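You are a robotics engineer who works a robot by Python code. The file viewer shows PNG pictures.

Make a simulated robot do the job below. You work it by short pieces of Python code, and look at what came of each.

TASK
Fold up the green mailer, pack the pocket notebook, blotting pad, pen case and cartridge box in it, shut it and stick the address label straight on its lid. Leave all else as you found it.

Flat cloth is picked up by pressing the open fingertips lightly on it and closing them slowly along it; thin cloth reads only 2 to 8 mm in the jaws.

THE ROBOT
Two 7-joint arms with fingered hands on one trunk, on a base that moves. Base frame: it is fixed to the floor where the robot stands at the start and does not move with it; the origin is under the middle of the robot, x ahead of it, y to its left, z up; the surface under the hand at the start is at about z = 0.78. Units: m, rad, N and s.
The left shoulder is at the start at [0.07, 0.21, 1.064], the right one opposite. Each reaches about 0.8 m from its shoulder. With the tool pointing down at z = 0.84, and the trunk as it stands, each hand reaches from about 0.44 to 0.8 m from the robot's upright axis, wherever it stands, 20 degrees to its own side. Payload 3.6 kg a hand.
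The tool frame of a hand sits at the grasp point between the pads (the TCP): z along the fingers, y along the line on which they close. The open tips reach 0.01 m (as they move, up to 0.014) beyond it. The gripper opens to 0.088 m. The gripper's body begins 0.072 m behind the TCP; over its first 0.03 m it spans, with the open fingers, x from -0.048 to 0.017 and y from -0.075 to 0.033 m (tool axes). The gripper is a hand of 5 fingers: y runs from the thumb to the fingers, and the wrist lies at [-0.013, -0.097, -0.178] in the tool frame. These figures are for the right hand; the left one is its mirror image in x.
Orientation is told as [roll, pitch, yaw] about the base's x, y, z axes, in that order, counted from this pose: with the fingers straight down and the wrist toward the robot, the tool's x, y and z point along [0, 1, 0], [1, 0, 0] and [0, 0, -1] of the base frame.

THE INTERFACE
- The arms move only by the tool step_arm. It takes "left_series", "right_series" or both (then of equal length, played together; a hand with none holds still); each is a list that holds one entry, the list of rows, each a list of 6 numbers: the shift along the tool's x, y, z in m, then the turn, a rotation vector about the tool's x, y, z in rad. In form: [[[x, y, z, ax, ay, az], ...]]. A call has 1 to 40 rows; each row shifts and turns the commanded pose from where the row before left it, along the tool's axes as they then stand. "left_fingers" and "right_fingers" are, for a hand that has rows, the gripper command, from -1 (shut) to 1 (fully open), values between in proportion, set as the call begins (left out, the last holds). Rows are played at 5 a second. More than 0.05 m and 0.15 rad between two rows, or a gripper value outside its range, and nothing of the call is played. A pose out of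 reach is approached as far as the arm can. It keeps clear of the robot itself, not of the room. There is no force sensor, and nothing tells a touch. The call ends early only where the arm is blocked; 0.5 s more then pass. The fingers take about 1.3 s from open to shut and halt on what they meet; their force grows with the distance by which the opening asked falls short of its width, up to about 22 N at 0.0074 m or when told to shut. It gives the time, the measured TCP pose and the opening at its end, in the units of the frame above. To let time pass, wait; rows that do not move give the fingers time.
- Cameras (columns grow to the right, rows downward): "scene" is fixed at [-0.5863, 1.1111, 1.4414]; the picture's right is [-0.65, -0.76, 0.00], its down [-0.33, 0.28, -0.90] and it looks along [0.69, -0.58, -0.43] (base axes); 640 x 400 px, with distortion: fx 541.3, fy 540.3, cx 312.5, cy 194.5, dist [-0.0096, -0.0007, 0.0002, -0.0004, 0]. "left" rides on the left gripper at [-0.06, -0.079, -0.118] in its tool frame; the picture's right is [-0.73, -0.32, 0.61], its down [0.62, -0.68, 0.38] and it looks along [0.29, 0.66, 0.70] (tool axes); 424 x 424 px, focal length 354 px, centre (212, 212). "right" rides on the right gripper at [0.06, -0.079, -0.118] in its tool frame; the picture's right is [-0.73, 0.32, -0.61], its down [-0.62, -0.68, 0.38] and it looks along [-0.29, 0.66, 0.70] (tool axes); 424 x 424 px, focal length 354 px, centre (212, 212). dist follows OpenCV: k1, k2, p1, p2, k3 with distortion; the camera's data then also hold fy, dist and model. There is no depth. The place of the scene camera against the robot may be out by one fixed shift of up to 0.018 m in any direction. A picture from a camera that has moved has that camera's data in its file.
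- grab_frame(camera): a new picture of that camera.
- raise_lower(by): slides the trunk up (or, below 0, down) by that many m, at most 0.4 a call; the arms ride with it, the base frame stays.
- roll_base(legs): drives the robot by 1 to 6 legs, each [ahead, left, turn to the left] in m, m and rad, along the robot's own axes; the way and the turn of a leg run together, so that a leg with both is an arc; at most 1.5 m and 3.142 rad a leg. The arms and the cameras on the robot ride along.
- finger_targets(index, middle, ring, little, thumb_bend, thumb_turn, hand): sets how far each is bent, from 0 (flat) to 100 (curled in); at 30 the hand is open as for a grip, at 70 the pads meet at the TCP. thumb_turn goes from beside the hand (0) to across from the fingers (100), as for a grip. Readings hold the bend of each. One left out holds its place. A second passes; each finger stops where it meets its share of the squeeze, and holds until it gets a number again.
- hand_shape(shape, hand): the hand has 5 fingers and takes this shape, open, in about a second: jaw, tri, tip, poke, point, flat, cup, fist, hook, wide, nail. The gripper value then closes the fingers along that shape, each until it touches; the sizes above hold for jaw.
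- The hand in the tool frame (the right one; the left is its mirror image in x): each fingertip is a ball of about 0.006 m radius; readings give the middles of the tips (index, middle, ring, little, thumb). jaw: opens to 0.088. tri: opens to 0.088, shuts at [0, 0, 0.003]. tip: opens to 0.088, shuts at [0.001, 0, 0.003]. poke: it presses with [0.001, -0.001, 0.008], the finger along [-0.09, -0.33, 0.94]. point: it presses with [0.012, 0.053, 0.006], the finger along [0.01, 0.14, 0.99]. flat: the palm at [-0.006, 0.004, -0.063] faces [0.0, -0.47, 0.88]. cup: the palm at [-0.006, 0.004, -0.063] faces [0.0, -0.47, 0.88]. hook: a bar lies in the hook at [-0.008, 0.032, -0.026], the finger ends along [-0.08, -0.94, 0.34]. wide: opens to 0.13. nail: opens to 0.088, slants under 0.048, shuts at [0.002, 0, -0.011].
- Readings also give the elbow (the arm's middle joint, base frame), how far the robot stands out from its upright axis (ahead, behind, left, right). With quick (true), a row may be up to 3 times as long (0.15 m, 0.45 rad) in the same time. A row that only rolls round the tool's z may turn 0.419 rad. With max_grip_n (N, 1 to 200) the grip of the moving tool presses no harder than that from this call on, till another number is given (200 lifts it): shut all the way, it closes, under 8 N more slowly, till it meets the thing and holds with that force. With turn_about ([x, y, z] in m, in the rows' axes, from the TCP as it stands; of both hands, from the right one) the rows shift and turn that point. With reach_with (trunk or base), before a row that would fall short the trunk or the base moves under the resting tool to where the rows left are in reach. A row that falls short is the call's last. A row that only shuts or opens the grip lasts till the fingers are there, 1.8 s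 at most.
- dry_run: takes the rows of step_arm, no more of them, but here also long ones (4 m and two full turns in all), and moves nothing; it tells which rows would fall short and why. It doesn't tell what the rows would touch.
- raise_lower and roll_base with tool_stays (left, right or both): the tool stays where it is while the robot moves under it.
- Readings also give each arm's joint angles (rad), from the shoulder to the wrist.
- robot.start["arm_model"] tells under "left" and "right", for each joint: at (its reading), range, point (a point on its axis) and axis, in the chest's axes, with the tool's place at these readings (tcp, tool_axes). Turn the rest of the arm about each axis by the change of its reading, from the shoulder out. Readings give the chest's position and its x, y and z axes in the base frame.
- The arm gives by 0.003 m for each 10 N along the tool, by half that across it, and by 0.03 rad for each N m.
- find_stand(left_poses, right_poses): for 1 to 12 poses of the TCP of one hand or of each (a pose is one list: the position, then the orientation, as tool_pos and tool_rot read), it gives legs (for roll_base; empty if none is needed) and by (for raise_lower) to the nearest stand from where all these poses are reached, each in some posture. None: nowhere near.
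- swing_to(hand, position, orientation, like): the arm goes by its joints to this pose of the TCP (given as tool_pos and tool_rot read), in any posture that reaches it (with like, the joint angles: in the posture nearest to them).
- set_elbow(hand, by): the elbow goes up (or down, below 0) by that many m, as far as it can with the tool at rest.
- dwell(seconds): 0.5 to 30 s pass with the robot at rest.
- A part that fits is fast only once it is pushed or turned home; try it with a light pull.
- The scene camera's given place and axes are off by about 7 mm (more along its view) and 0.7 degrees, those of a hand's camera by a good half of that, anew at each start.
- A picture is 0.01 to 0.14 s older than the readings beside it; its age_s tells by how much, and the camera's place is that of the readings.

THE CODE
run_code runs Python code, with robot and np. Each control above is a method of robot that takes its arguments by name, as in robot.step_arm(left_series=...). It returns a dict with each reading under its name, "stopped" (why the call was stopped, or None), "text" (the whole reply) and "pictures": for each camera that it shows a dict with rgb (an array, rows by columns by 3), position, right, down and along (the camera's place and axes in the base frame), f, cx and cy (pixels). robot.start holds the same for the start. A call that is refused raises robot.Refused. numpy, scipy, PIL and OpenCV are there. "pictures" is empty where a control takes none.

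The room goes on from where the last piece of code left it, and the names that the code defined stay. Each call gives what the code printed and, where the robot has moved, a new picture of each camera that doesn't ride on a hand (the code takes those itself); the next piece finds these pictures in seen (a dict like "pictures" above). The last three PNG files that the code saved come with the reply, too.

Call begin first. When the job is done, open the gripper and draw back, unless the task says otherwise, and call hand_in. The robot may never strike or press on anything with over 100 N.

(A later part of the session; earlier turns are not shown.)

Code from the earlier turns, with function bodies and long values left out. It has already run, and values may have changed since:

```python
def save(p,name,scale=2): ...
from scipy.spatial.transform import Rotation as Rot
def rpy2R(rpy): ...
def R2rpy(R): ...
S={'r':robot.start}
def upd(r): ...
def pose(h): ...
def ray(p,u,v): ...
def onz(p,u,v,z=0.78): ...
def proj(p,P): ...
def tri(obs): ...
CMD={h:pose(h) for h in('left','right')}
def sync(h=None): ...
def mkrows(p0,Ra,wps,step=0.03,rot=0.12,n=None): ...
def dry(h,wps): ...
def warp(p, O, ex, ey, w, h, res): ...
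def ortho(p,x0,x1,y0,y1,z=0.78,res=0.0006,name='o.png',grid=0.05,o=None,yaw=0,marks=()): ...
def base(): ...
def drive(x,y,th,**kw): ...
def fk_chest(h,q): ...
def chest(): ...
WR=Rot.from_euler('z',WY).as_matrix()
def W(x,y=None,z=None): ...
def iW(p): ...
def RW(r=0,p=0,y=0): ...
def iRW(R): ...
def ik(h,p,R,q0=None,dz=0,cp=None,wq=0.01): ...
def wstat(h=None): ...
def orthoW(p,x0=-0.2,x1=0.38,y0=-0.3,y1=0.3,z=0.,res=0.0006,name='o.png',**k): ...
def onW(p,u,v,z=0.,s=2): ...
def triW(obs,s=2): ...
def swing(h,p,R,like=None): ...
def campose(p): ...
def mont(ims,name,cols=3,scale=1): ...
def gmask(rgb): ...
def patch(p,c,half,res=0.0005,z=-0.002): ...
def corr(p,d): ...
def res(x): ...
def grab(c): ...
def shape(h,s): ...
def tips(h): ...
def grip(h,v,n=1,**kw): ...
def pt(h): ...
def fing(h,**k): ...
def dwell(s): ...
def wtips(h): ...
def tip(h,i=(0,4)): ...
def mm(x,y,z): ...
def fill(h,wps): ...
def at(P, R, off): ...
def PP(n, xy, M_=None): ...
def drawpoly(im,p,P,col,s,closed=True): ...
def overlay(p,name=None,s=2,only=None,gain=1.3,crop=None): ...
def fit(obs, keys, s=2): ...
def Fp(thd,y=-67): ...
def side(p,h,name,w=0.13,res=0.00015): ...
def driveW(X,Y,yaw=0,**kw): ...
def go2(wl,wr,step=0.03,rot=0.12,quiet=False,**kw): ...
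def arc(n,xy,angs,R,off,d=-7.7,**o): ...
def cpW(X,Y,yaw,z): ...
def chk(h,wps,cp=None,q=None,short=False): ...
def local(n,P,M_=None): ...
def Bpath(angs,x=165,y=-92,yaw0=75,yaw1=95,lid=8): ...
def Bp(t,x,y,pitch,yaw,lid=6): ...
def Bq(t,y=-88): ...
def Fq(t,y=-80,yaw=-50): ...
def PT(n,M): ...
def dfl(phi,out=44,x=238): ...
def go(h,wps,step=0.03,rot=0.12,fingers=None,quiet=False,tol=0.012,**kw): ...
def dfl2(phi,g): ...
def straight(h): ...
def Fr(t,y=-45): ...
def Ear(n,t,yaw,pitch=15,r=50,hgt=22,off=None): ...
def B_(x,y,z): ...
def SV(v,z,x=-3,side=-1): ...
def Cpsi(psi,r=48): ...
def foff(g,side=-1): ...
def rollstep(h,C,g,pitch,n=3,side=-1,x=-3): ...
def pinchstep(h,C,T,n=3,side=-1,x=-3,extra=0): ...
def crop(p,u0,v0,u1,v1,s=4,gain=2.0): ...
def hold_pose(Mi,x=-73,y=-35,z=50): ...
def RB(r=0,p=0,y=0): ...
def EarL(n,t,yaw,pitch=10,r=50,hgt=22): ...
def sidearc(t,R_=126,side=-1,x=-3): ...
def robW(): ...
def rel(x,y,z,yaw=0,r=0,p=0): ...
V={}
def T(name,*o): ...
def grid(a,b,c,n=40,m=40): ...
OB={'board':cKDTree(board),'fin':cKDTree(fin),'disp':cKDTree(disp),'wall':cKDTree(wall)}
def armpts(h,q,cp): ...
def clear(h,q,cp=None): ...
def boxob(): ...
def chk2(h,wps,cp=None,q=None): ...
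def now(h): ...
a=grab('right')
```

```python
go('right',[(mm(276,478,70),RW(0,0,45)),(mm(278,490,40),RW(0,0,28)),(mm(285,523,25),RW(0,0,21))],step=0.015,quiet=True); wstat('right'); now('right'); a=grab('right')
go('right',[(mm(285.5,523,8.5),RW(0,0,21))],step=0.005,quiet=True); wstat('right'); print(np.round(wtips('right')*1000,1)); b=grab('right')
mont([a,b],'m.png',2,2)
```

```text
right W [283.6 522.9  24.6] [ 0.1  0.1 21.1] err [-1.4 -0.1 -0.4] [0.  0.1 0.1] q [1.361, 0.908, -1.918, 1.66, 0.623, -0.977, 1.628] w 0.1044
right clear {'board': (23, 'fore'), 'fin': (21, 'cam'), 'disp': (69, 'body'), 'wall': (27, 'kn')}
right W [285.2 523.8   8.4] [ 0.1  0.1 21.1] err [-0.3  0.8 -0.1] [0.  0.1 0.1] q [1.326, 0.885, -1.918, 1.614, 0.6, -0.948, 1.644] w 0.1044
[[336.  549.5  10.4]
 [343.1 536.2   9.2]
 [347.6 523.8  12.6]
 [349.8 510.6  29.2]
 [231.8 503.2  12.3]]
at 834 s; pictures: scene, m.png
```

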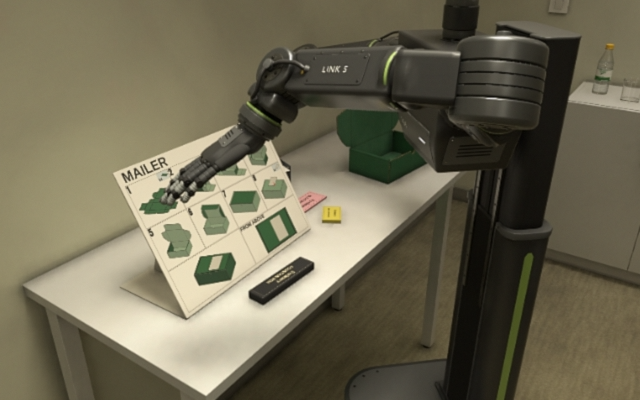

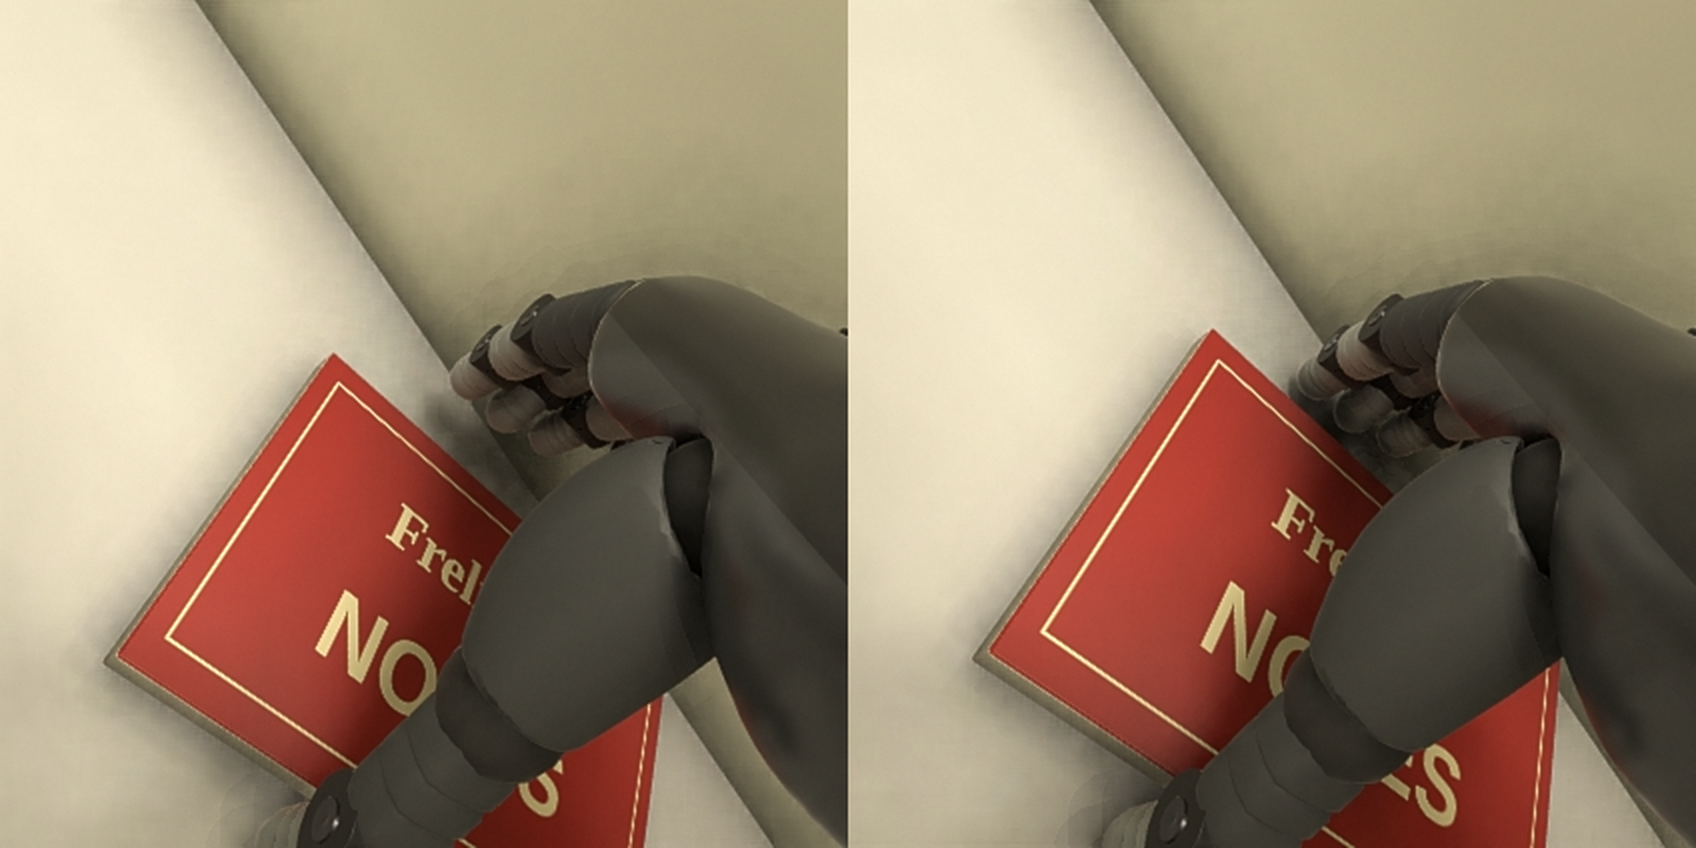

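```python
go('right',[(mm(286,523,6.5),RW(0,0,21))],step=0.005,quiet=True)
grip('right',0.44,n=4); wstat('right'); print(np.round(wtips('right')*1000,1))
grip('right',-1,max_grip_n=10); wstat('right'); print(np.round(wtips('right')*1000,1), S['r']['right_bend']); b=grab('right')
save(b,'r0.png')
```

```text
right W [286.3 522.6   8.3] [ 0.  -0.1 21.1] err [ 0.3 -0.4  1.8] [ 0.  -0.1  0.1] q [1.321, 0.881, -1.916, 1.607, 0.597, -0.946, 1.646] w 0.0937
[[331.8 545.9   6.4]
 [338.8 533.2   7.3]
 [340.3 519.2   7.5]
 [343.8 505.1  23.4]
 [239.6 504.4   7.1]]
right W [285.1 523.4   8.3] [ 0.  -0.1 21.1] err [-0.9  0.4  1.8] [ 0.  -0.1  0.1] q [1.321, 0.883, -1.916, 1.609, 0.595, -0.946, 1.646] w 0.0917
[[330.5 546.8   6.4]
 [336.1 533.5   6.2]
 [338.7 519.3   6.7]
 [340.5 504.9  23.9]
 [240.  505.6   7.8]] [29.0, 29.0, 31.0, 32.0, 37.0, 97.0]
at 838 s; pictures: scene, r0.png
```

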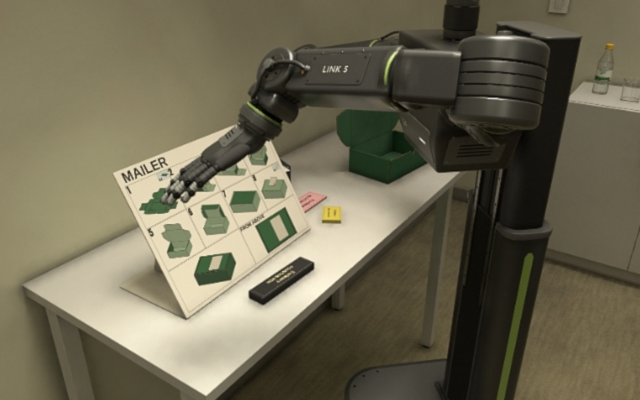

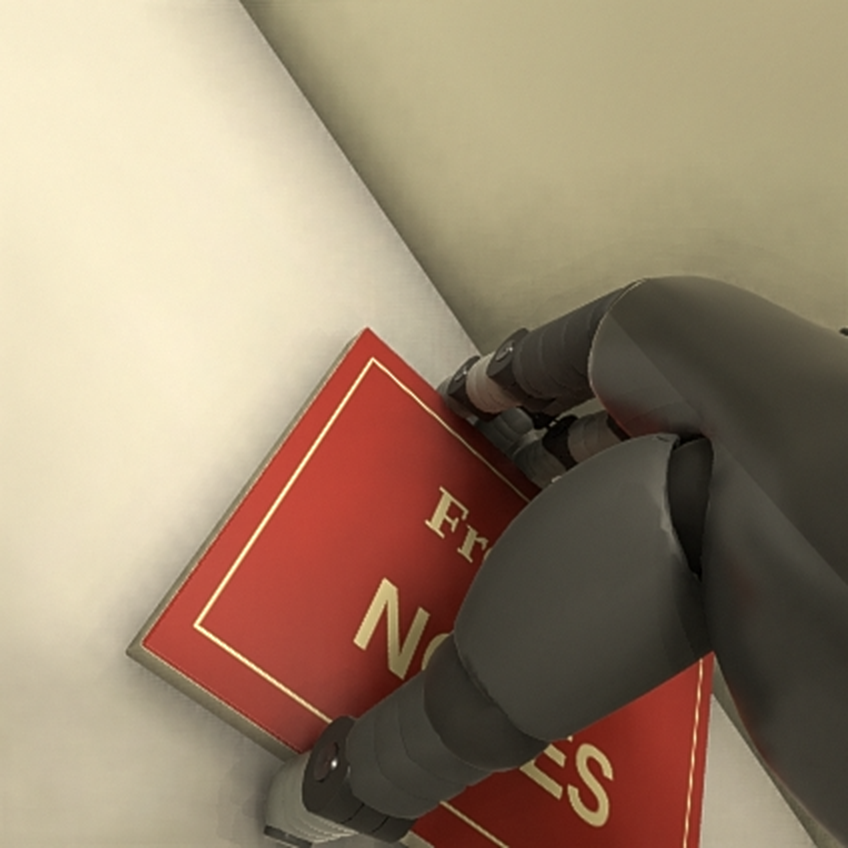

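```python
grip('right',-1,max_grip_n=14)
go('right',[(mm(274,515,9),RW(0,0,21)),(mm(274,512,28),RW(0,0,21))],step=0.004,quiet=True); wstat('right'); now('right'); print(np.round(tips('right')*1000,1)); c=grab('right')
mont([b,c],'m.png',2,2)
```

```text
right W [272.6 512.8  26.9] [ 0.2  0.2 21.1] err [-1.4  0.8 -1.1] [0.1 0.2 0.1] q [1.346, 0.948, -1.899, 1.728, 0.595, -1.009, 1.642] w 0.0858
right clear {'board': (18, 'fore'), 'fin': (13, 'cam'), 'disp': (60, 'body'), 'wall': (36, 'kn')}
[[  4.7  48.6   2.3]
 [ -8.5  48.6   2.5]
 [-23.2  48.5   1.7]
 [-36.3  42.2 -13. ]
 [ -0.4 -49.3   2.3]]
at 840 s; pictures: scene, m.png
```

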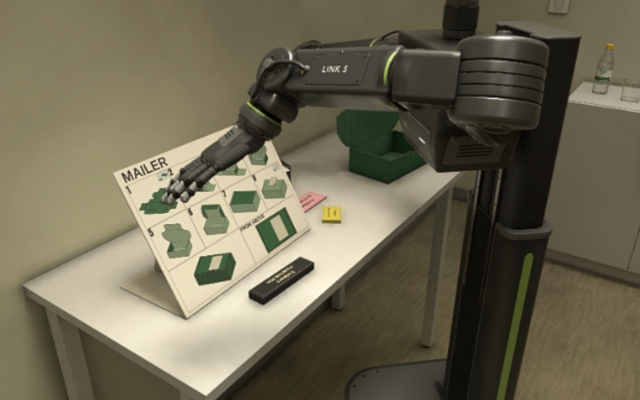

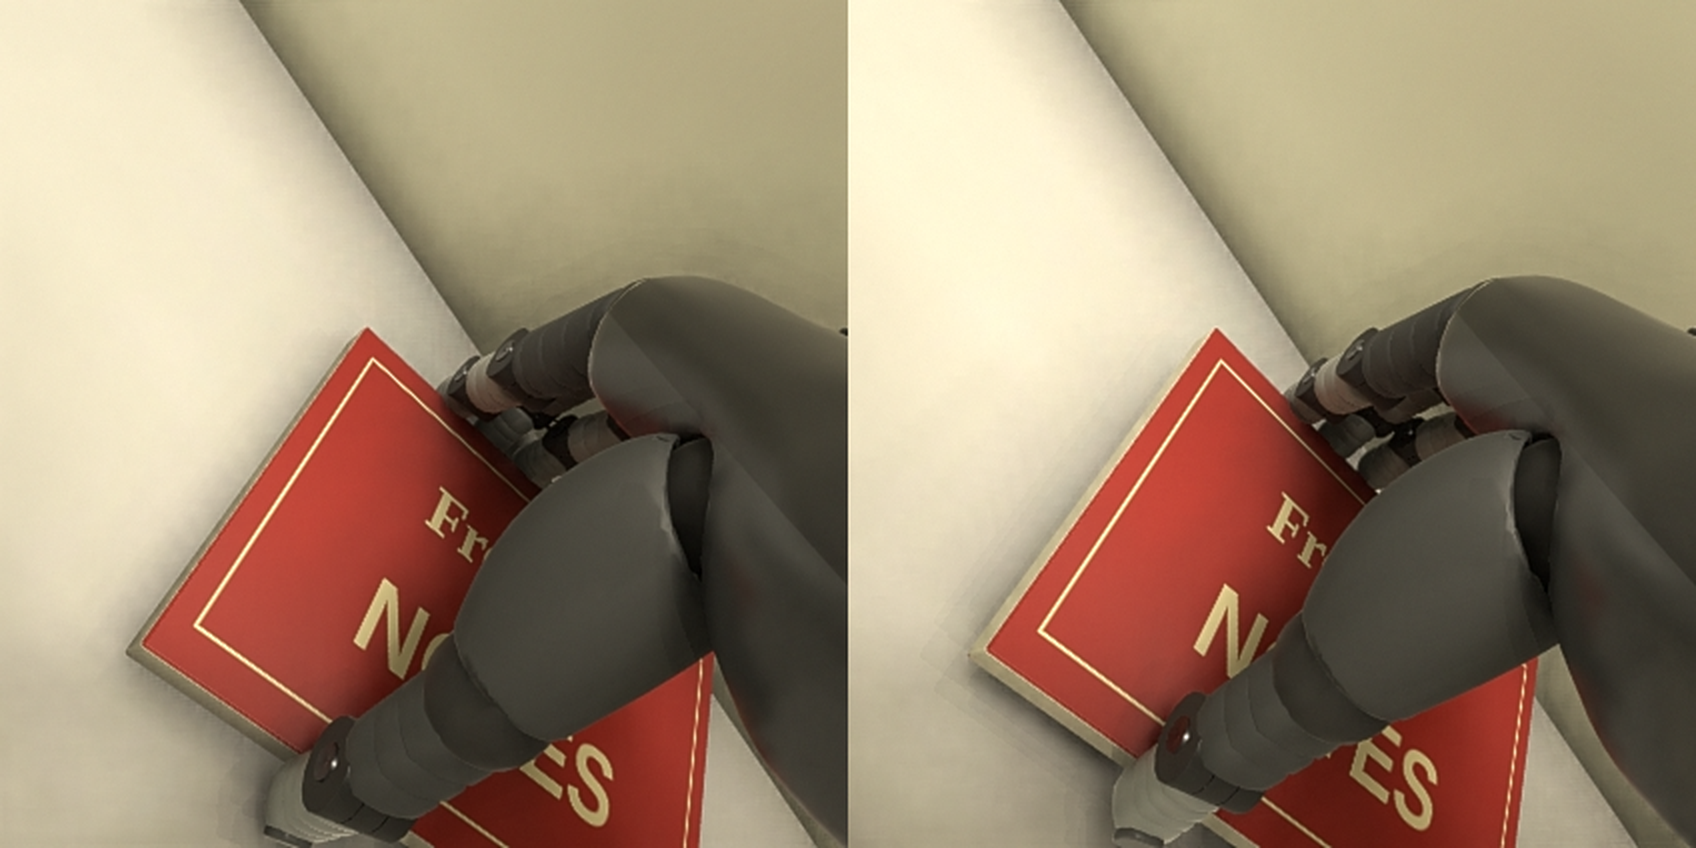

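```python
def nbpts(p,R): 
    c=np.array([(x,y,z) for x in np.linspace(-100,40,15) for y in (-45,0,45) for z in (0,10)])
    return iW(p)*1000+c@(WR.T@R).T
def chk3(h,wps,fn,cp=None):
    cp=chest() if cp is None else cp; q=None
    for p,R in wps:
        k=ik(h,p,R,q0=q,cp=cp,wq=0.002); q=k['q']; c=clear(h,q,cp); X=fn(p,R)
        print(np.round(iW(p)*1000),np.round(iRW(R)),'%.3f m%.2f'%(k['ep'],k['margin']),{a:b for a,b in c.items() if b[0]<60},'load',{a:round(t.query(X)[0].min()) for a,t in OB.items() if t.query(X)[0].min()<60})
for X,Y,yw in [(278,505,20),(272,505,26),(265,505,33),(288,505,10),(258,500,40)]:
    chk3('right',[(mm(X,Y,z),RW(0,0,yw)) for z in (60,100)],nbpts)
```

```text
[278. 505.  60.] [ 0.  0. 20.] 0.000 m0.30 {'board': (9, 'fore'), 'fin': (26, 'cam'), 'wall': (32, 'kn')} load {'fin': 54, 'disp': 10, 'wall': 7}
[278. 505. 100.] [ 0.  0. 20.] 0.000 m0.27 {'board': (-1, 'fore'), 'fin': (35, 'cam'), 'wall': (32, 'kn')} load {'disp': 19, 'wall': 7}
[272. 505.  60.] [ 0.  0. 26.] 0.000 m0.35 {'board': (9, 'fore'), 'fin': (21, 'cam'), 'wall': (36, 'kn')} load {'fin': 49, 'disp': 12, 'wall': 5}
[272. 505. 100.] [ 0.  0. 26.] 0.000 m0.31 {'board': (-2, 'fore'), 'fin': (29, 'cam'), 'wall': (36, 'kn')} load {'fin': 57, 'disp': 20, 'wall': 5}
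[265. 505.  60.] [ 0.  0. 33.] 0.000 m0.41 {'board': (12, 'fore'), 'fin': (21, 'cam'), 'wall': (42, 'kn')} load {'fin': 46, 'disp': 15, 'wall': 5}
[265. 505. 100.] [ 0.  0. 33.] 0.000 m0.36 {'board': (1, 'fore'), 'fin': (28, 'cam'), 'wall': (42, 'kn')} load {'fin': 53, 'disp': 22, 'wall': 5}
[288. 505.  60.] [ 0.  0. 10.] 0.000 m0.24 {'board': (7, 'fore'), 'fin': (42, 'cam'), 'wall': (26, 'kn')} load {'disp': 9, 'wall': 12}
[288. 505. 100.] [ 0.  0. 10.] 0.000 m0.21 {'board': (3, 'fore'), 'fin': (51, 'cam'), 'wall': (26, 'kn')} load {'disp': 19, 'wall': 12}
[258. 500.  60.] [ 0.  0. 40.] 0.000 m0.52 {'board': (18, 'fore'), 'fin': (31, 'cam'), 'wall': (48, 'kn')} load {'fin': 50, 'disp': 16, 'wall': 5}
[258. 500. 100.] [ 0.  0. 40.] 0.000 m0.42 {'board': (9, 'fore'), 'fin': (36, 'cam'), 'wall': (48, 'kn')} load {'fin': 56, 'disp': 22, 'wall': 5}
at 840 s; pictures: none, as the robot has not moved
```

```python
def RWt(yaw,tilt): # tilt>0: wrist moves along the hand's +y (finger) side
    return RW(0,0,yaw)@Rot.from_rotvec([np.radians(tilt),0,0]).as_matrix()
print(np.round((WR.T@RWt(0,12))@np.array([-13,-97,-178])))
wp=[(mm(266,508,45),RWt(28,8)),(mm(262,505,75),RWt(32,12)),(mm(260,500,105),RWt(34,12)),(mm(255,460,120),RWt(36,10)),(mm(245,400,130),RWt(36,4)),(mm(220,340,150),RWt(36,0))]
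chk3('right',wp,nbpts)
```

```text
[-58. -13. 194.]
[266. 508.  45.] [-0.  8. 28.] 0.000 m0.39 {'board': (22, 'fore'), 'fin': (25, 'cam'), 'wall': (34, 'kn')} load {'fin': 40, 'disp': 12, 'wall': 9}
[262. 505.  75.] [ 0. 12. 32.] 0.000 m0.37 {'board': (25, 'fore'), 'fin': (36, 'cam'), 'wall': (33, 'kn')} load {'fin': 47, 'disp': 11, 'wall': 9}
[260. 500. 105.] [ 0. 12. 34.] 0.000 m0.34 {'board': (27, 'cam'), 'fin': (42, 'cam'), 'wall': (35, 'kn')} load {'fin': 55, 'disp': 32, 'wall': 9}
[255. 460. 120.] [ 0. 10. 36.] 0.000 m0.34 {'board': (12, 'cam'), 'wall': (42, 'kn')} load {'disp': 38, 'wall': 12}
[245. 400. 130.] [ 0.  4. 36.] 0.000 m0.37 {'board': (32, 'cam'), 'wall': (57, 'kn'), 'box': (44, 'upper')} load {'disp': 44, 'wall': 21}
[220. 340. 150.] [ 0.  0. 36.] 0.000 m0.17 {} load {'wall': 46}
at 840 s; pictures: none, as the robot has not moved
```

```python
wp=[(mm(266,508,45),RWt(28,8)),(mm(262,505,75),RWt(32,13)),(mm(260,500,105),RWt(34,15)),(mm(257,455,110),RWt(36,15)),(mm(248,400,125),RWt(36,8)),(mm(235,360,140),RWt(36,0))]
ims=[]
for i,w in enumerate(wp):
    go('right',[w],step=0.008,rot=0.04,quiet=True); now('right'); print(S['r']['right_grip_width'])
    if i in(1,5): ims.append(grab('right'))
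wstat('right'); mont(ims,'m.png',2,2)
```

```text
right clear {'board': (20, 'fore'), 'fin': (23, 'cam'), 'disp': (76, 'body'), 'wall': (36, 'kn')}
0.0759
right clear {'board': (26, 'fore'), 'fin': (36, 'cam'), 'wall': (34, 'kn')}
0.0342
right clear {'board': (30, 'cam'), 'fin': (47, 'cam'), 'wall': (33, 'kn')}
0.0001
right clear {'board': (24, 'cam'), 'fin': (71, 'cam'), 'wall': (36, 'kn')}
0.0001
right clear {'board': (32, 'cam'), 'wall': (52, 'kn'), 'box': (63, 'upper')}
0.0001
right clear {'board': (77, 'cam'), 'wall': (70, 'kn'), 'box': (55, 'fore')}
0.0001
right W [235.2 361.3 139.5] [-0.3  0.  36. ] err [ 0.2  1.3 -0.5] [-0.2 -0.2 -0. ] q [1.593, 1.655, -1.897, 2.262, 0.817, -0.927, 1.016] w 0.0001
at 851 s; pictures: scene, m.png
```

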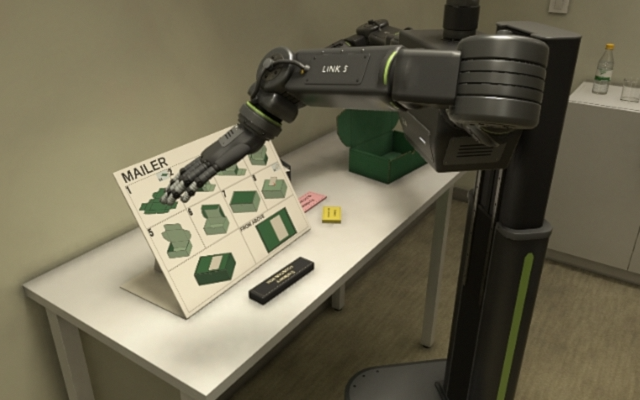

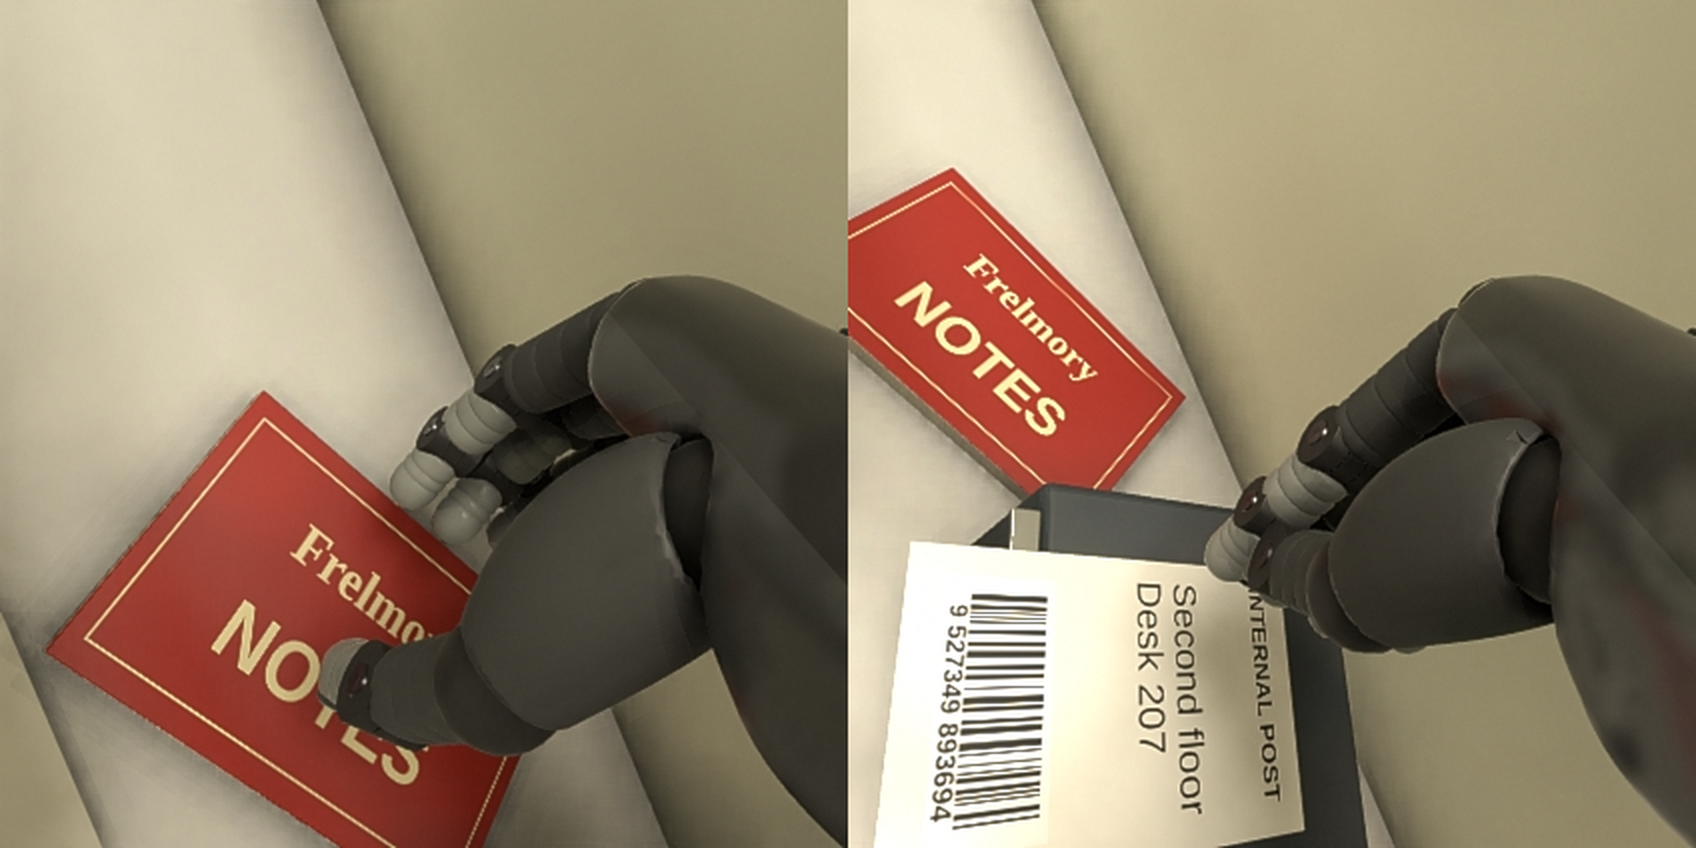

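```python
V[15]=ims[1]
print(onW(V[15],104,168,0.008)*1000,onW(V[15],337,397,0.008)*1000,onW(V[15],0,222,0.008)*1000,onW(V[15],0,341,0.008)*1000,onW(V[15],176,492,0.008)*1000)
grip('right',0.6,n=5,max_grip_n=200)
go('right',[(mm(255,420,125),RWt(50,0)),(mm(262,450,110),RWt(60,0))],step=0.02,quiet=True); now('right')
V[16]=grab('right'); save(V[16],'r0.png')
orthoW(V[16],0.16,0.38,0.34,0.64,z=0.008,res=0.0004,name='o.png');
```

```text
[275.4725 564.1797   8.    ] [345.6184 443.841    8.    ] [227.8285 536.3769   8.    ] [214.5436 487.9165   8.    ] [255.4908 419.6028   8.    ]
right clear {'board': (41, 'cam'), 'wall': (43, 'kn'), 'box': (69, 'upper')}
at 856 s; pictures: scene, r0.png, o.png
```

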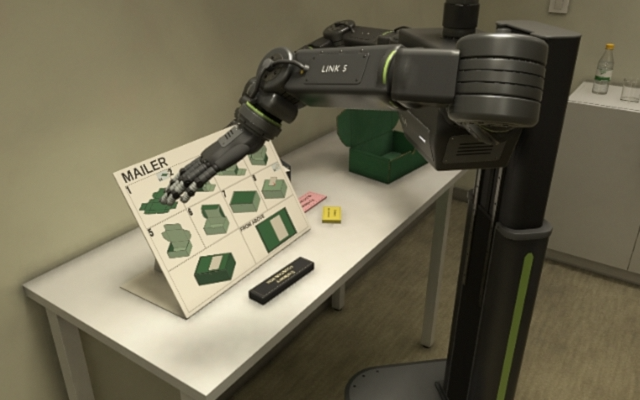

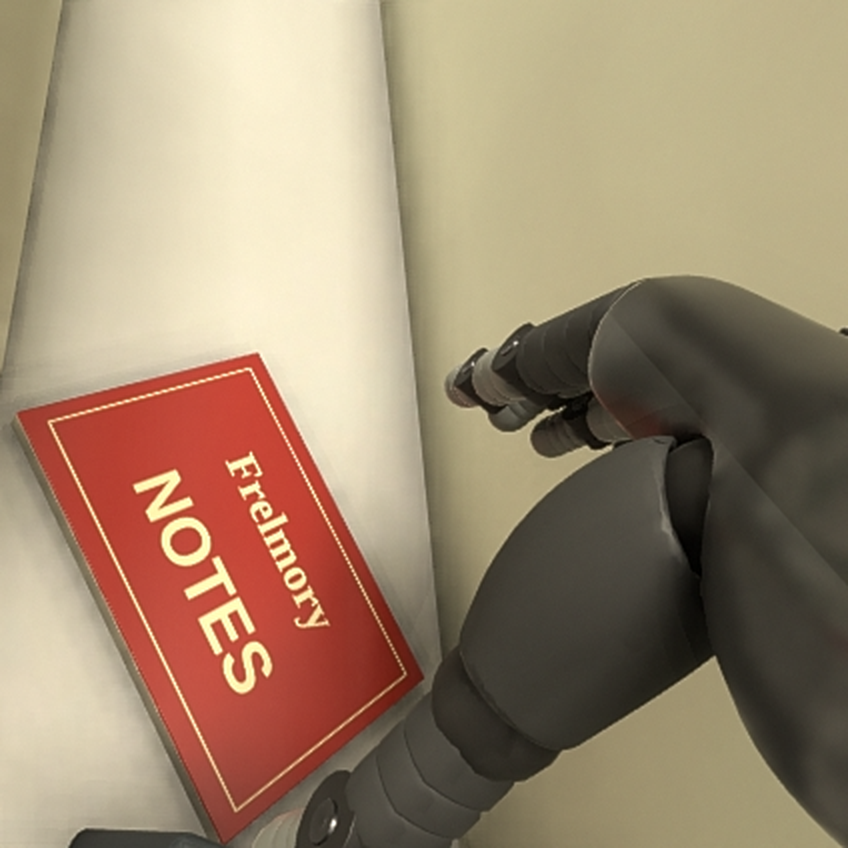

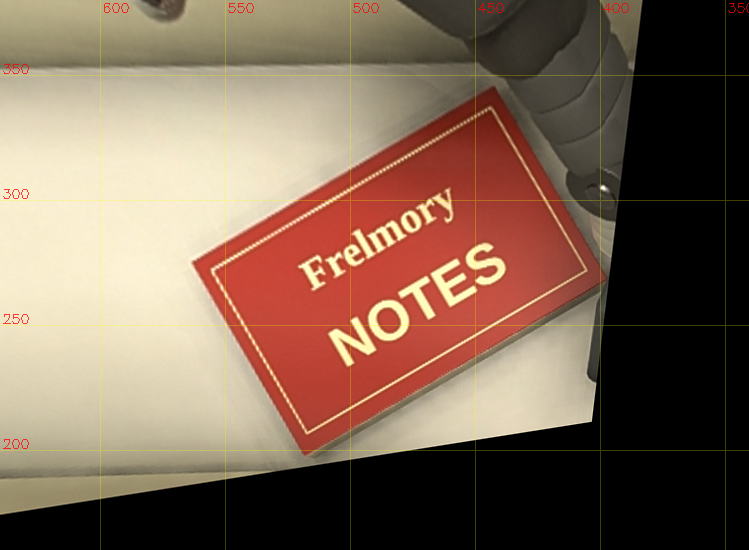

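```python
shape('right','wide'); grip('right',0.55,n=4); print(np.round(tips('right')*1000,1),S['r']['right_bend'])
go('right',[(mm(268,475,70),RWt(42,0)),(mm(270.8,482,28),RWt(30,0))],step=0.015,quiet=True); now('right')
go('right',[(mm(270.8,482,8),RWt(30,-1))],step=0.005,quiet=True); wstat('right'); print(np.round(wtips('right')*1000,1),S['r']['right_bend']); a=grab('right')
save(a,'r0.png')
```

```text
[[  4.9  55.8  -2. ]
 [ -9.4  56.8  -0.1]
 [-22.4  56.5  -3.4]
 [-36.   54.  -20.5]
 [  0.6 -55.9  -1.9]] [27.0, 26.0, 25.0, 21.0, 6.0, 98.0]
right clear {'board': (34, 'fore'), 'fin': (34, 'cam'), 'disp': (37, 'body'), 'wall': (37, 'kn'), 'box': (83, 'upper')}
right W [271.5 483.    6. ] [ 0.1 -1.  30. ] err [ 0.7  1.  -2. ] [0.1 0.  0. ] q [1.244, 1.051, -1.868, 1.761, 0.469, -0.855, 1.546] w 0.1014
[[317.3 515.1   9. ]
 [325.3 503.2   7.1]
 [331.5 491.8  10.4]
 [335.9 478.6  27.4]
 [222.8 455.5   6.9]] [27.0, 26.0, 25.0, 21.0, 5.0, 98.0]
at 862 s; pictures: scene, r0.png
```

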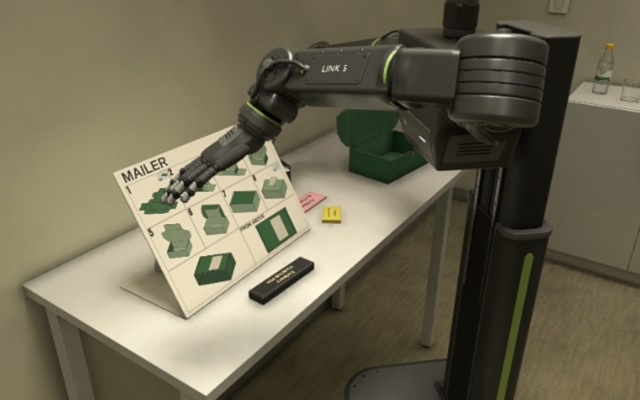

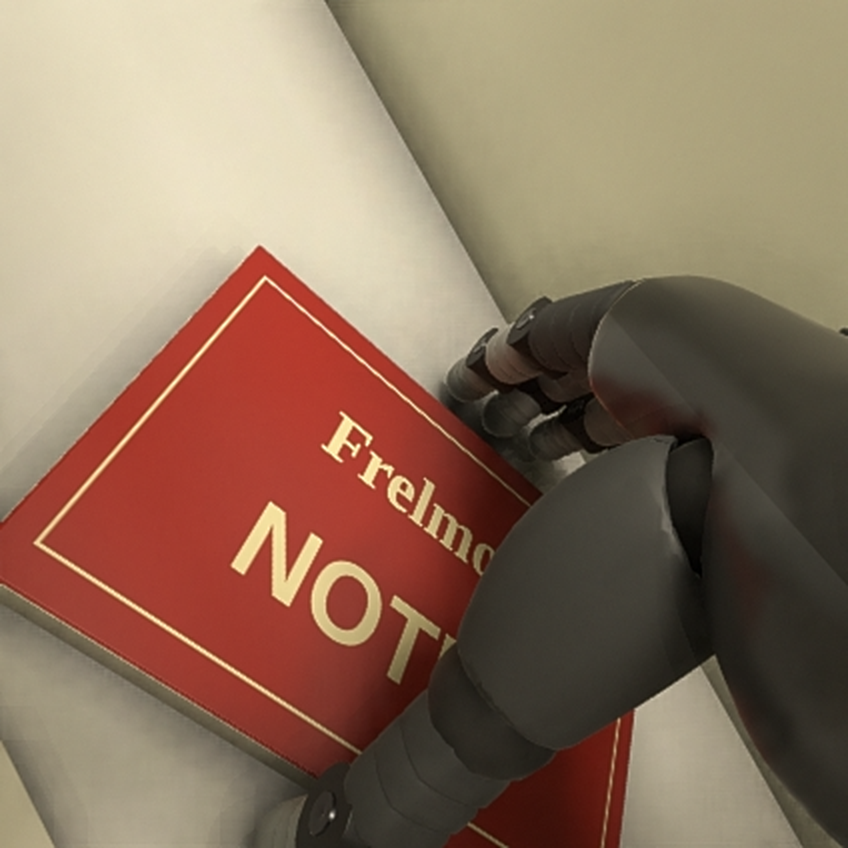

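```python
upd(robot.step_arm(right_series=[[[0.]*6]],max_grip_n=7))
def rep(h='right'):
    print('w',S['r'][h+'_grip_width'],S['r'][h+'_bend'],'tipsW z',np.round(wtips(h)[:,2]*1000,1),'tool',np.round(tips(h)[[0,1,4],1:]*1000,1).tolist())
fing('right',ring=12,little=12); rep()
for k in range(3): fing('right',index=60,middle=60,thumb_bend=60); rep()
wstat('right'); a=grab('right')
p,R=CMD['right']; go('right',[(p+[0,0,0.012],R)],step=0.003,quiet=True); rep(); b=grab('right'); dwell(3); rep(); c=grab('right')
mont([a,b,c],'m.png',3,1.5)
```

```text
w 0.0973 [27.0, 26.0, 14.0, 25.0, 4.0, 100.0] tipsW z [ 9.1  7.2 16.  24.9  7. ] tool [[55.8, -2.0], [56.8, -0.1], [-55.9, -1.9]]
w 0.0844 [33.0, 31.0, 12.0, 28.0, 34.0, 98.0] tipsW z [ 7.6  6.6 18.9 25.6  6.2] tool [[48.7, 1.1], [48.9, 2.1], [-49.5, 0.9]]
w 0.0849 [34.0, 32.0, 12.0, 25.0, 20.0, 98.0] tipsW z [ 6.8  7.  18.8 26.4  6.3] tool [[48.5, 1.6], [48.0, 1.4], [-51.8, 0.2]]
w 0.0841 [34.0, 32.0, 12.0, 29.0, 19.0, 98.0] tipsW z [ 7.5  7.3 19.1 24.8  6.4] tool [[47.1, 1.2], [48.0, 1.4], [-51.8, 0.2]]
right W [269.7 482.7   7.7] [-0.1 -1.2 30. ] err [-1.1  0.7 -0.3] [ 0.1 -0.2 -0. ] q [1.244, 1.051, -1.868, 1.763, 0.466, -0.857, 1.546] w 0.0841
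w 0.0841 [34.0, 33.0, 12.0, 28.0, 20.0, 98.0] tipsW z [18.2 17.3 29.7 36.4 17.3] tool [[47.1, 1.2], [47.1, 2.1], [-51.8, 0.2]]
w 0.0841 [34.0, 33.0, 12.0, 26.0, 20.0, 98.0] tipsW z [18.1 17.2 29.7 36.1 17.2] tool [[47.1, 1.2], [47.1, 2.1], [-51.8, 0.2]]
at 871 s; pictures: scene, m.png
```

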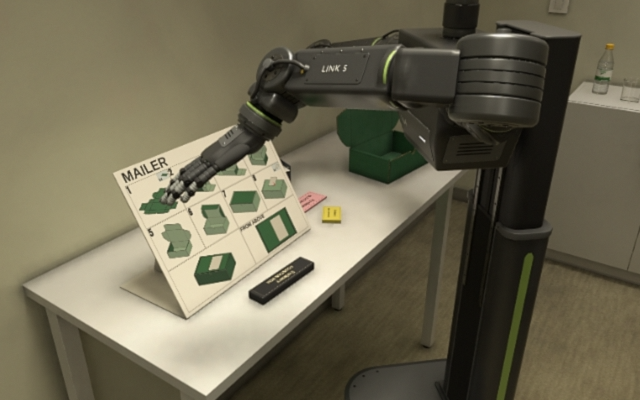

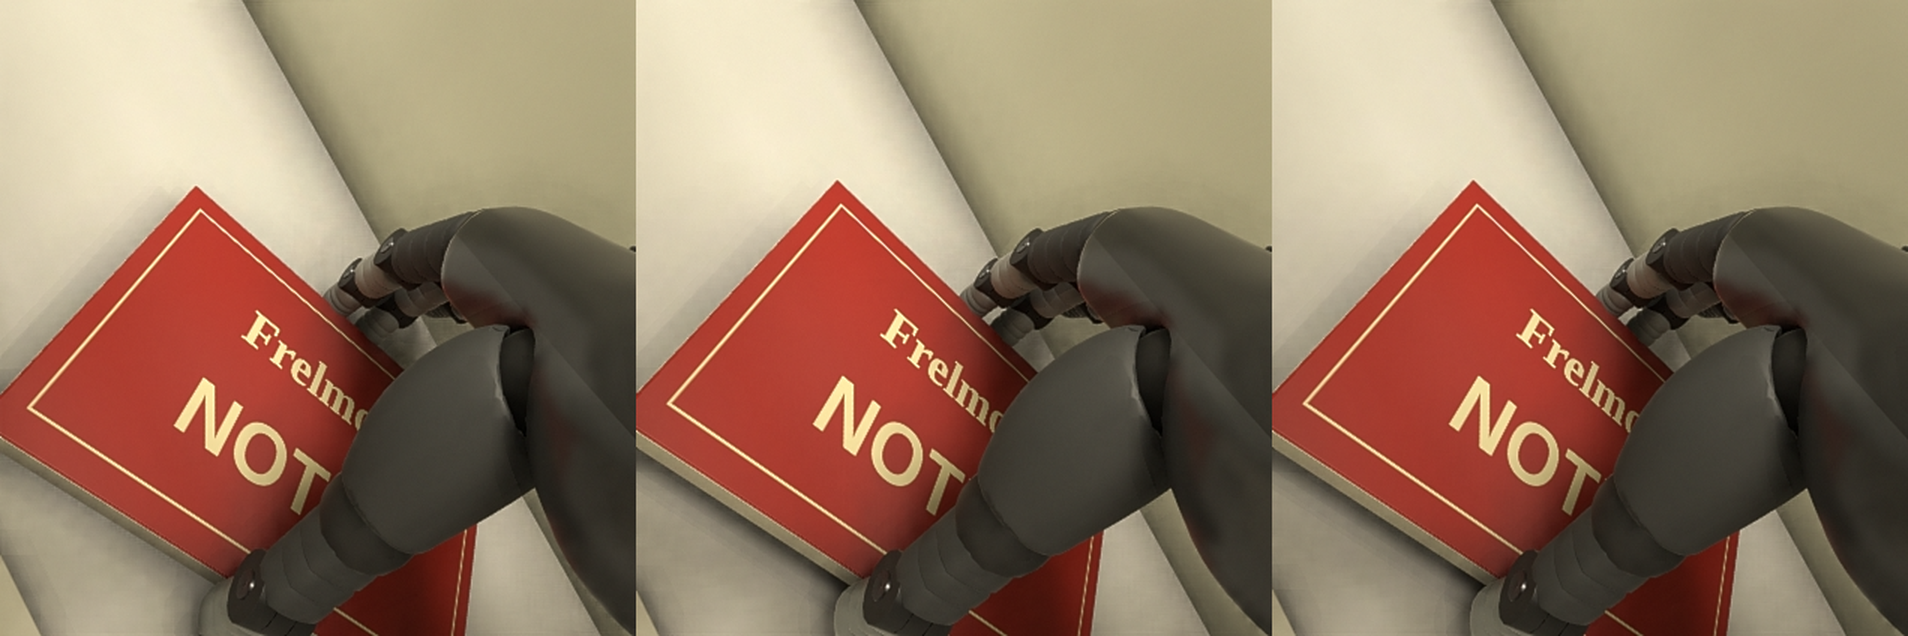

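```python
def gap(h='right'):
    t=tips(h); return float((t[0,1]+t[1,1])/2-t[4,1])*1000
def nbpts(p,R): 
    c=np.array([(x,y,z) for x in np.linspace(-72,68,15) for y in (-47,0,43) for z in (0,10)])
    return iW(p)*1000+c@(WR.T@R).T
wp=[(mm(269,487,35),RWt(33,0)),(mm(268,487,60),RWt(37,2)),(mm(268,485,85),RWt(37,4)),(mm(268,480,108),RWt(37,5))]
chk3('right',wp+[(mm(265,440,112),RWt(37,5)),(mm(255,400,115),RWt(37,3))],nbpts)
g0=gap(); ims=[]
for w in wp:
    go('right',[w],step=0.005,rot=0.03,quiet=True); print(round(gap(),1),end=' '); now('right'); ims.append(grab('right'))
    if gap()<g0-1.5: print('slipping'); break
mont(ims,'m.png',4,1.1)
```

```text
[269. 487.  35.] [ 0.  0. 33.] 0.000 m0.47 {'board': (33, 'fore'), 'fin': (34, 'cam'), 'disp': (44, 'body'), 'wall': (38, 'kn'), 'box': (49, 'upper')} load {'fin': 30, 'disp': 14, 'wall': 17}
[268. 487.  60.] [ 0.  2. 37.] 0.000 m0.46 {'board': (28, 'fore'), 'fin': (42, 'cam'), 'wall': (36, 'kn'), 'box': (51, 'upper')} load {'fin': 36, 'disp': 16, 'wall': 16}
[268. 485.  85.] [ 0.  4. 37.] 0.000 m0.43 {'board': (24, 'fore'), 'fin': (48, 'cam'), 'wall': (34, 'kn')} load {'fin': 42, 'disp': 14, 'wall': 15}
[268. 480. 108.] [ 0.  5. 37.] 0.000 m0.40 {'board': (24, 'cam'), 'fin': (56, 'cam'), 'wall': (33, 'kn')} load {'fin': 49, 'disp': 30, 'wall': 16}
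[265. 440. 112.] [ 0.  5. 37.] 0.000 m0.41 {'board': (20, 'cam'), 'wall': (36, 'kn'), 'box': (47, 'upper')} load {'disp': 30, 'wall': 19}
[255. 400. 115.] [ 0.  3. 37.] 0.000 m0.42 {'board': (40, 'cam'), 'wall': (48, 'kn'), 'box': (41, 'upper')} load {'disp': 29, 'wall': 29}
98.9 right clear {'board': (32, 'fore'), 'fin': (34, 'cam'), 'disp': (44, 'body'), 'wall': (38, 'kn'), 'box': (86, 'upper')}
98.9 right clear {'board': (29, 'fore'), 'fin': (43, 'cam'), 'disp': (68, 'body'), 'wall': (36, 'kn')}
98.9 right clear {'board': (25, 'fore'), 'fin': (49, 'cam'), 'wall': (34, 'kn')}
98.9 right clear {'board': (24, 'cam'), 'fin': (57, 'cam'), 'wall': (33, 'kn')}
at 876 s; pictures: scene, m.png
```

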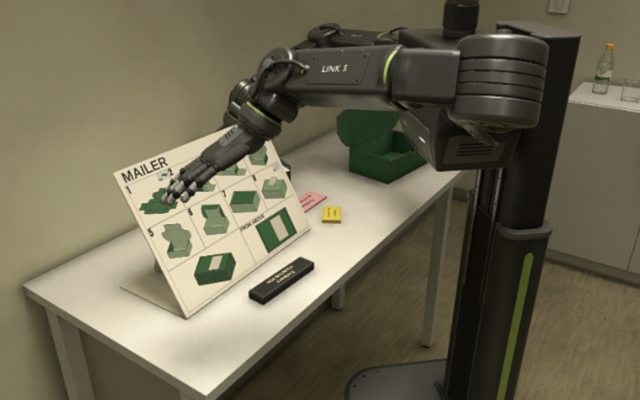

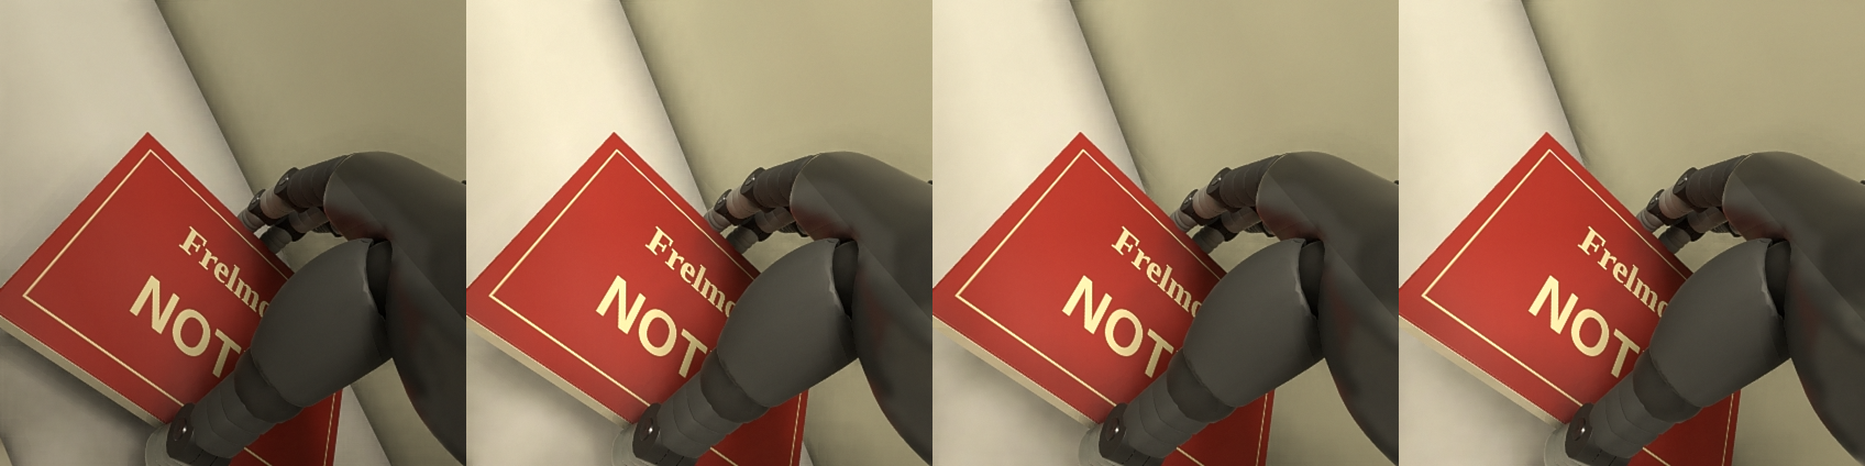

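```python
go('right',[(mm(265,440,114),RWt(37,5)),(mm(255,400,118),RWt(37,3)),(mm(230,350,125),RWt(36,0))],step=0.008,rot=0.03,quiet=True); print(gap()); now('right')
wl=[rel(400,380,270,15)]; chk2('left',wl)
chk3('right',[CMD['right'],(mm(120,300,125),RWt(20,0)),(mm(20,260,125),RWt(5,0))],nbpts,cp=cpW(-450,300,8,402))
for st in [(-470,130,0,402),(-480,100,0,350)]:
  chk3('right',[(mm(20,200,125),RWt(0,0)),(mm(*B_(0,0,125)),RB()),(mm(*B_(0,0,60)),RB()),(mm(*B_(0,0,10)),RB())],nbpts,cp=cpW(*st))
```

```text
98.9
right clear {'board': (88, 'cam'), 'wall': (76, 'kn'), 'box': (50, 'fore')}
[-303.  894.  270.] [ 0.  0. 59.] [ 0.41  2.01 -0.45  2.34  1.28 -0.9   1.09] 0.000 0.000 m0.17 {}
[230. 350. 125.] [ 0.  0. 36.] 0.000 m0.67 {} load {'disp': 39, 'wall': 54}
[120. 300. 125.] [ 0.  0. 20.] 0.000 m0.40 {} load {'disp': 40}
[ 20. 260. 125.] [0. 0. 5.] 0.000 m0.20 {} load {}
[ 20. 200. 125.] [0. 0. 0.] 0.000 m0.26 {} load {'box': 46}
[ 32. -18. 125.] [ 0.  0. -7.] 0.000 m0.23 {'box': (35, 'kn')} load {'box': 33}
[ 32. -18.  60.] [ 0.  0. -7.] 0.000 m0.22 {'box': (34, 'kn')} load {'box': 24}
[ 32. -18.  10.] [ 0.  0. -7.] 0.000 m0.24 {'box': (12, 'body')} load {'box': 25}
[ 20. 200. 125.] [0. 0. 0.] 0.000 m0.23 {} load {'box': 46}
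[ 32. -18. 125.] [ 0.  0. -7.] 0.000 m0.25 {'box': (35, 'kn')} load {'box': 33}
[ 32. -18.  60.] [ 0.  0. -7.] 0.000 m0.24 {'box': (34, 'kn')} load {'box': 24}
[ 32. -18.  10.] [ 0.  0. -7.] 0.000 m0.23 {'box': (12, 'body')} load {'box': 25}
at 881 s; pictures: scene
```

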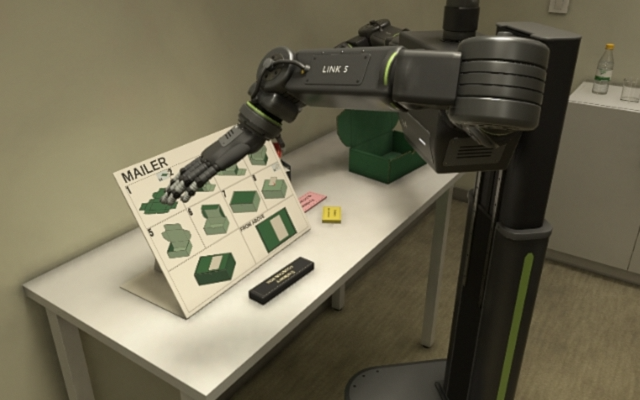

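```python
go('left',[rel(440,340,275,10)],quiet=True)
X,Y,a=robW(); driveW(-455,300,a); sync(); print(gap()); wstat('right'); now('right')
X,Y,a=robW(); driveW(X,Y,5,tool_stays='right'); sync(); print(gap()); wstat(); now('right'); now('left')
save(grab('right'),'r0.png')
```

```text
base [-0.0945  0.0969  1.025 ] None
robot W [-457.  302.] 44.00315866604722
98.9
right W [102.  308.8 124.3] [ 0.   0.1 36. ] err [0. 0. 0.] [0. 0. 0.] q [1.482, 1.672, -1.852, 2.264, 0.761, -0.869, 1.045] w 0.0841
right clear {}
base [-0.0931  0.0978  0.331 ] None
robot W [-455.  302.] 4.239887683968092
98.9
left W [-44.6 678.1 273.3] [-0.1  0.  14.7] err [0. 0. 0.] [0. 0. 0.] q [2.398, 1.524, -2.225, 2.286, 1.183, -1.297, 0.981] w 0.0806
right W [101.5 305.7 124.4] [-0.1  0.2 35.5] err [0. 0. 0.] [0. 0. 0.] q [1.494, 0.567, -1.782, 1.731, 0.965, -0.855, 0.88] w 0.0841
right clear {}
left clear {}
at 891 s; pictures: scene, r0.png
```

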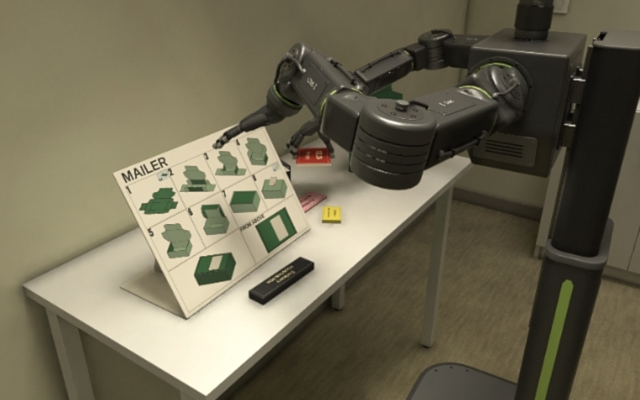

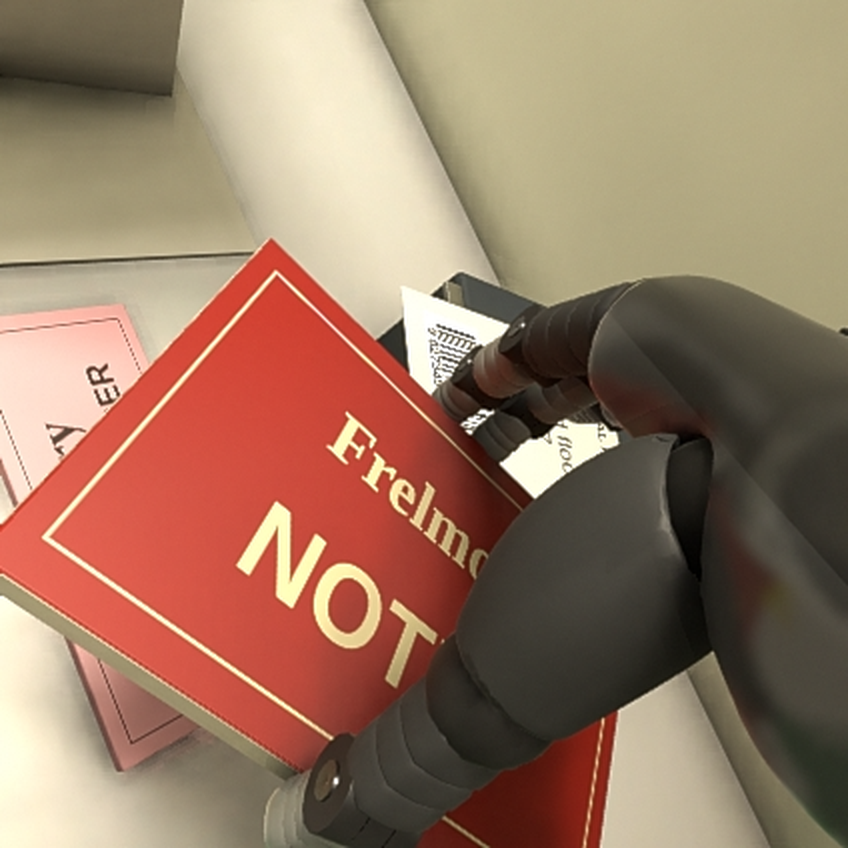

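```python
wp=[(mm(50,270,125),RWt(15,0)),(mm(25,170,125),RWt(0,0)),(mm(*B_(0,0,120)),RB())]
chk3('right',wp+[(mm(*B_(0,0,10)),RB())],nbpts)
go('right',wp,step=0.012,rot=0.05,quiet=True); print(gap()); wstat('right'); now('right')
pr=grab('right'); overlay(pr,'r0.png')
```

```text
[ 50. 270. 125.] [ 0.  0. 15.] 0.000 m0.31 {} load {}
[ 25. 170. 125.] [0. 0. 0.] 0.000 m0.20 {} load {'box': 40}
[ 32. -18. 120.] [ 0.  0. -7.] 0.000 m0.38 {'box': (35, 'kn')} load {'box': 33}
[ 32. -18.  10.] [ 0.  0. -7.] 0.000 m0.56 {'box': (12, 'body')} load {'box': 25}
98.9
right W [ 32.1 -19.2 119.5] [ 0.1  0.2 -6.9] err [ 0.5 -0.7 -0.5] [0.1 0.2 0.1] q [1.4, 1.45, -1.765, 2.129, 0.728, -0.948, 1.204] w 0.0842
right clear {'box': (34, 'kn')}
at 898 s; pictures: scene, r0.png
```

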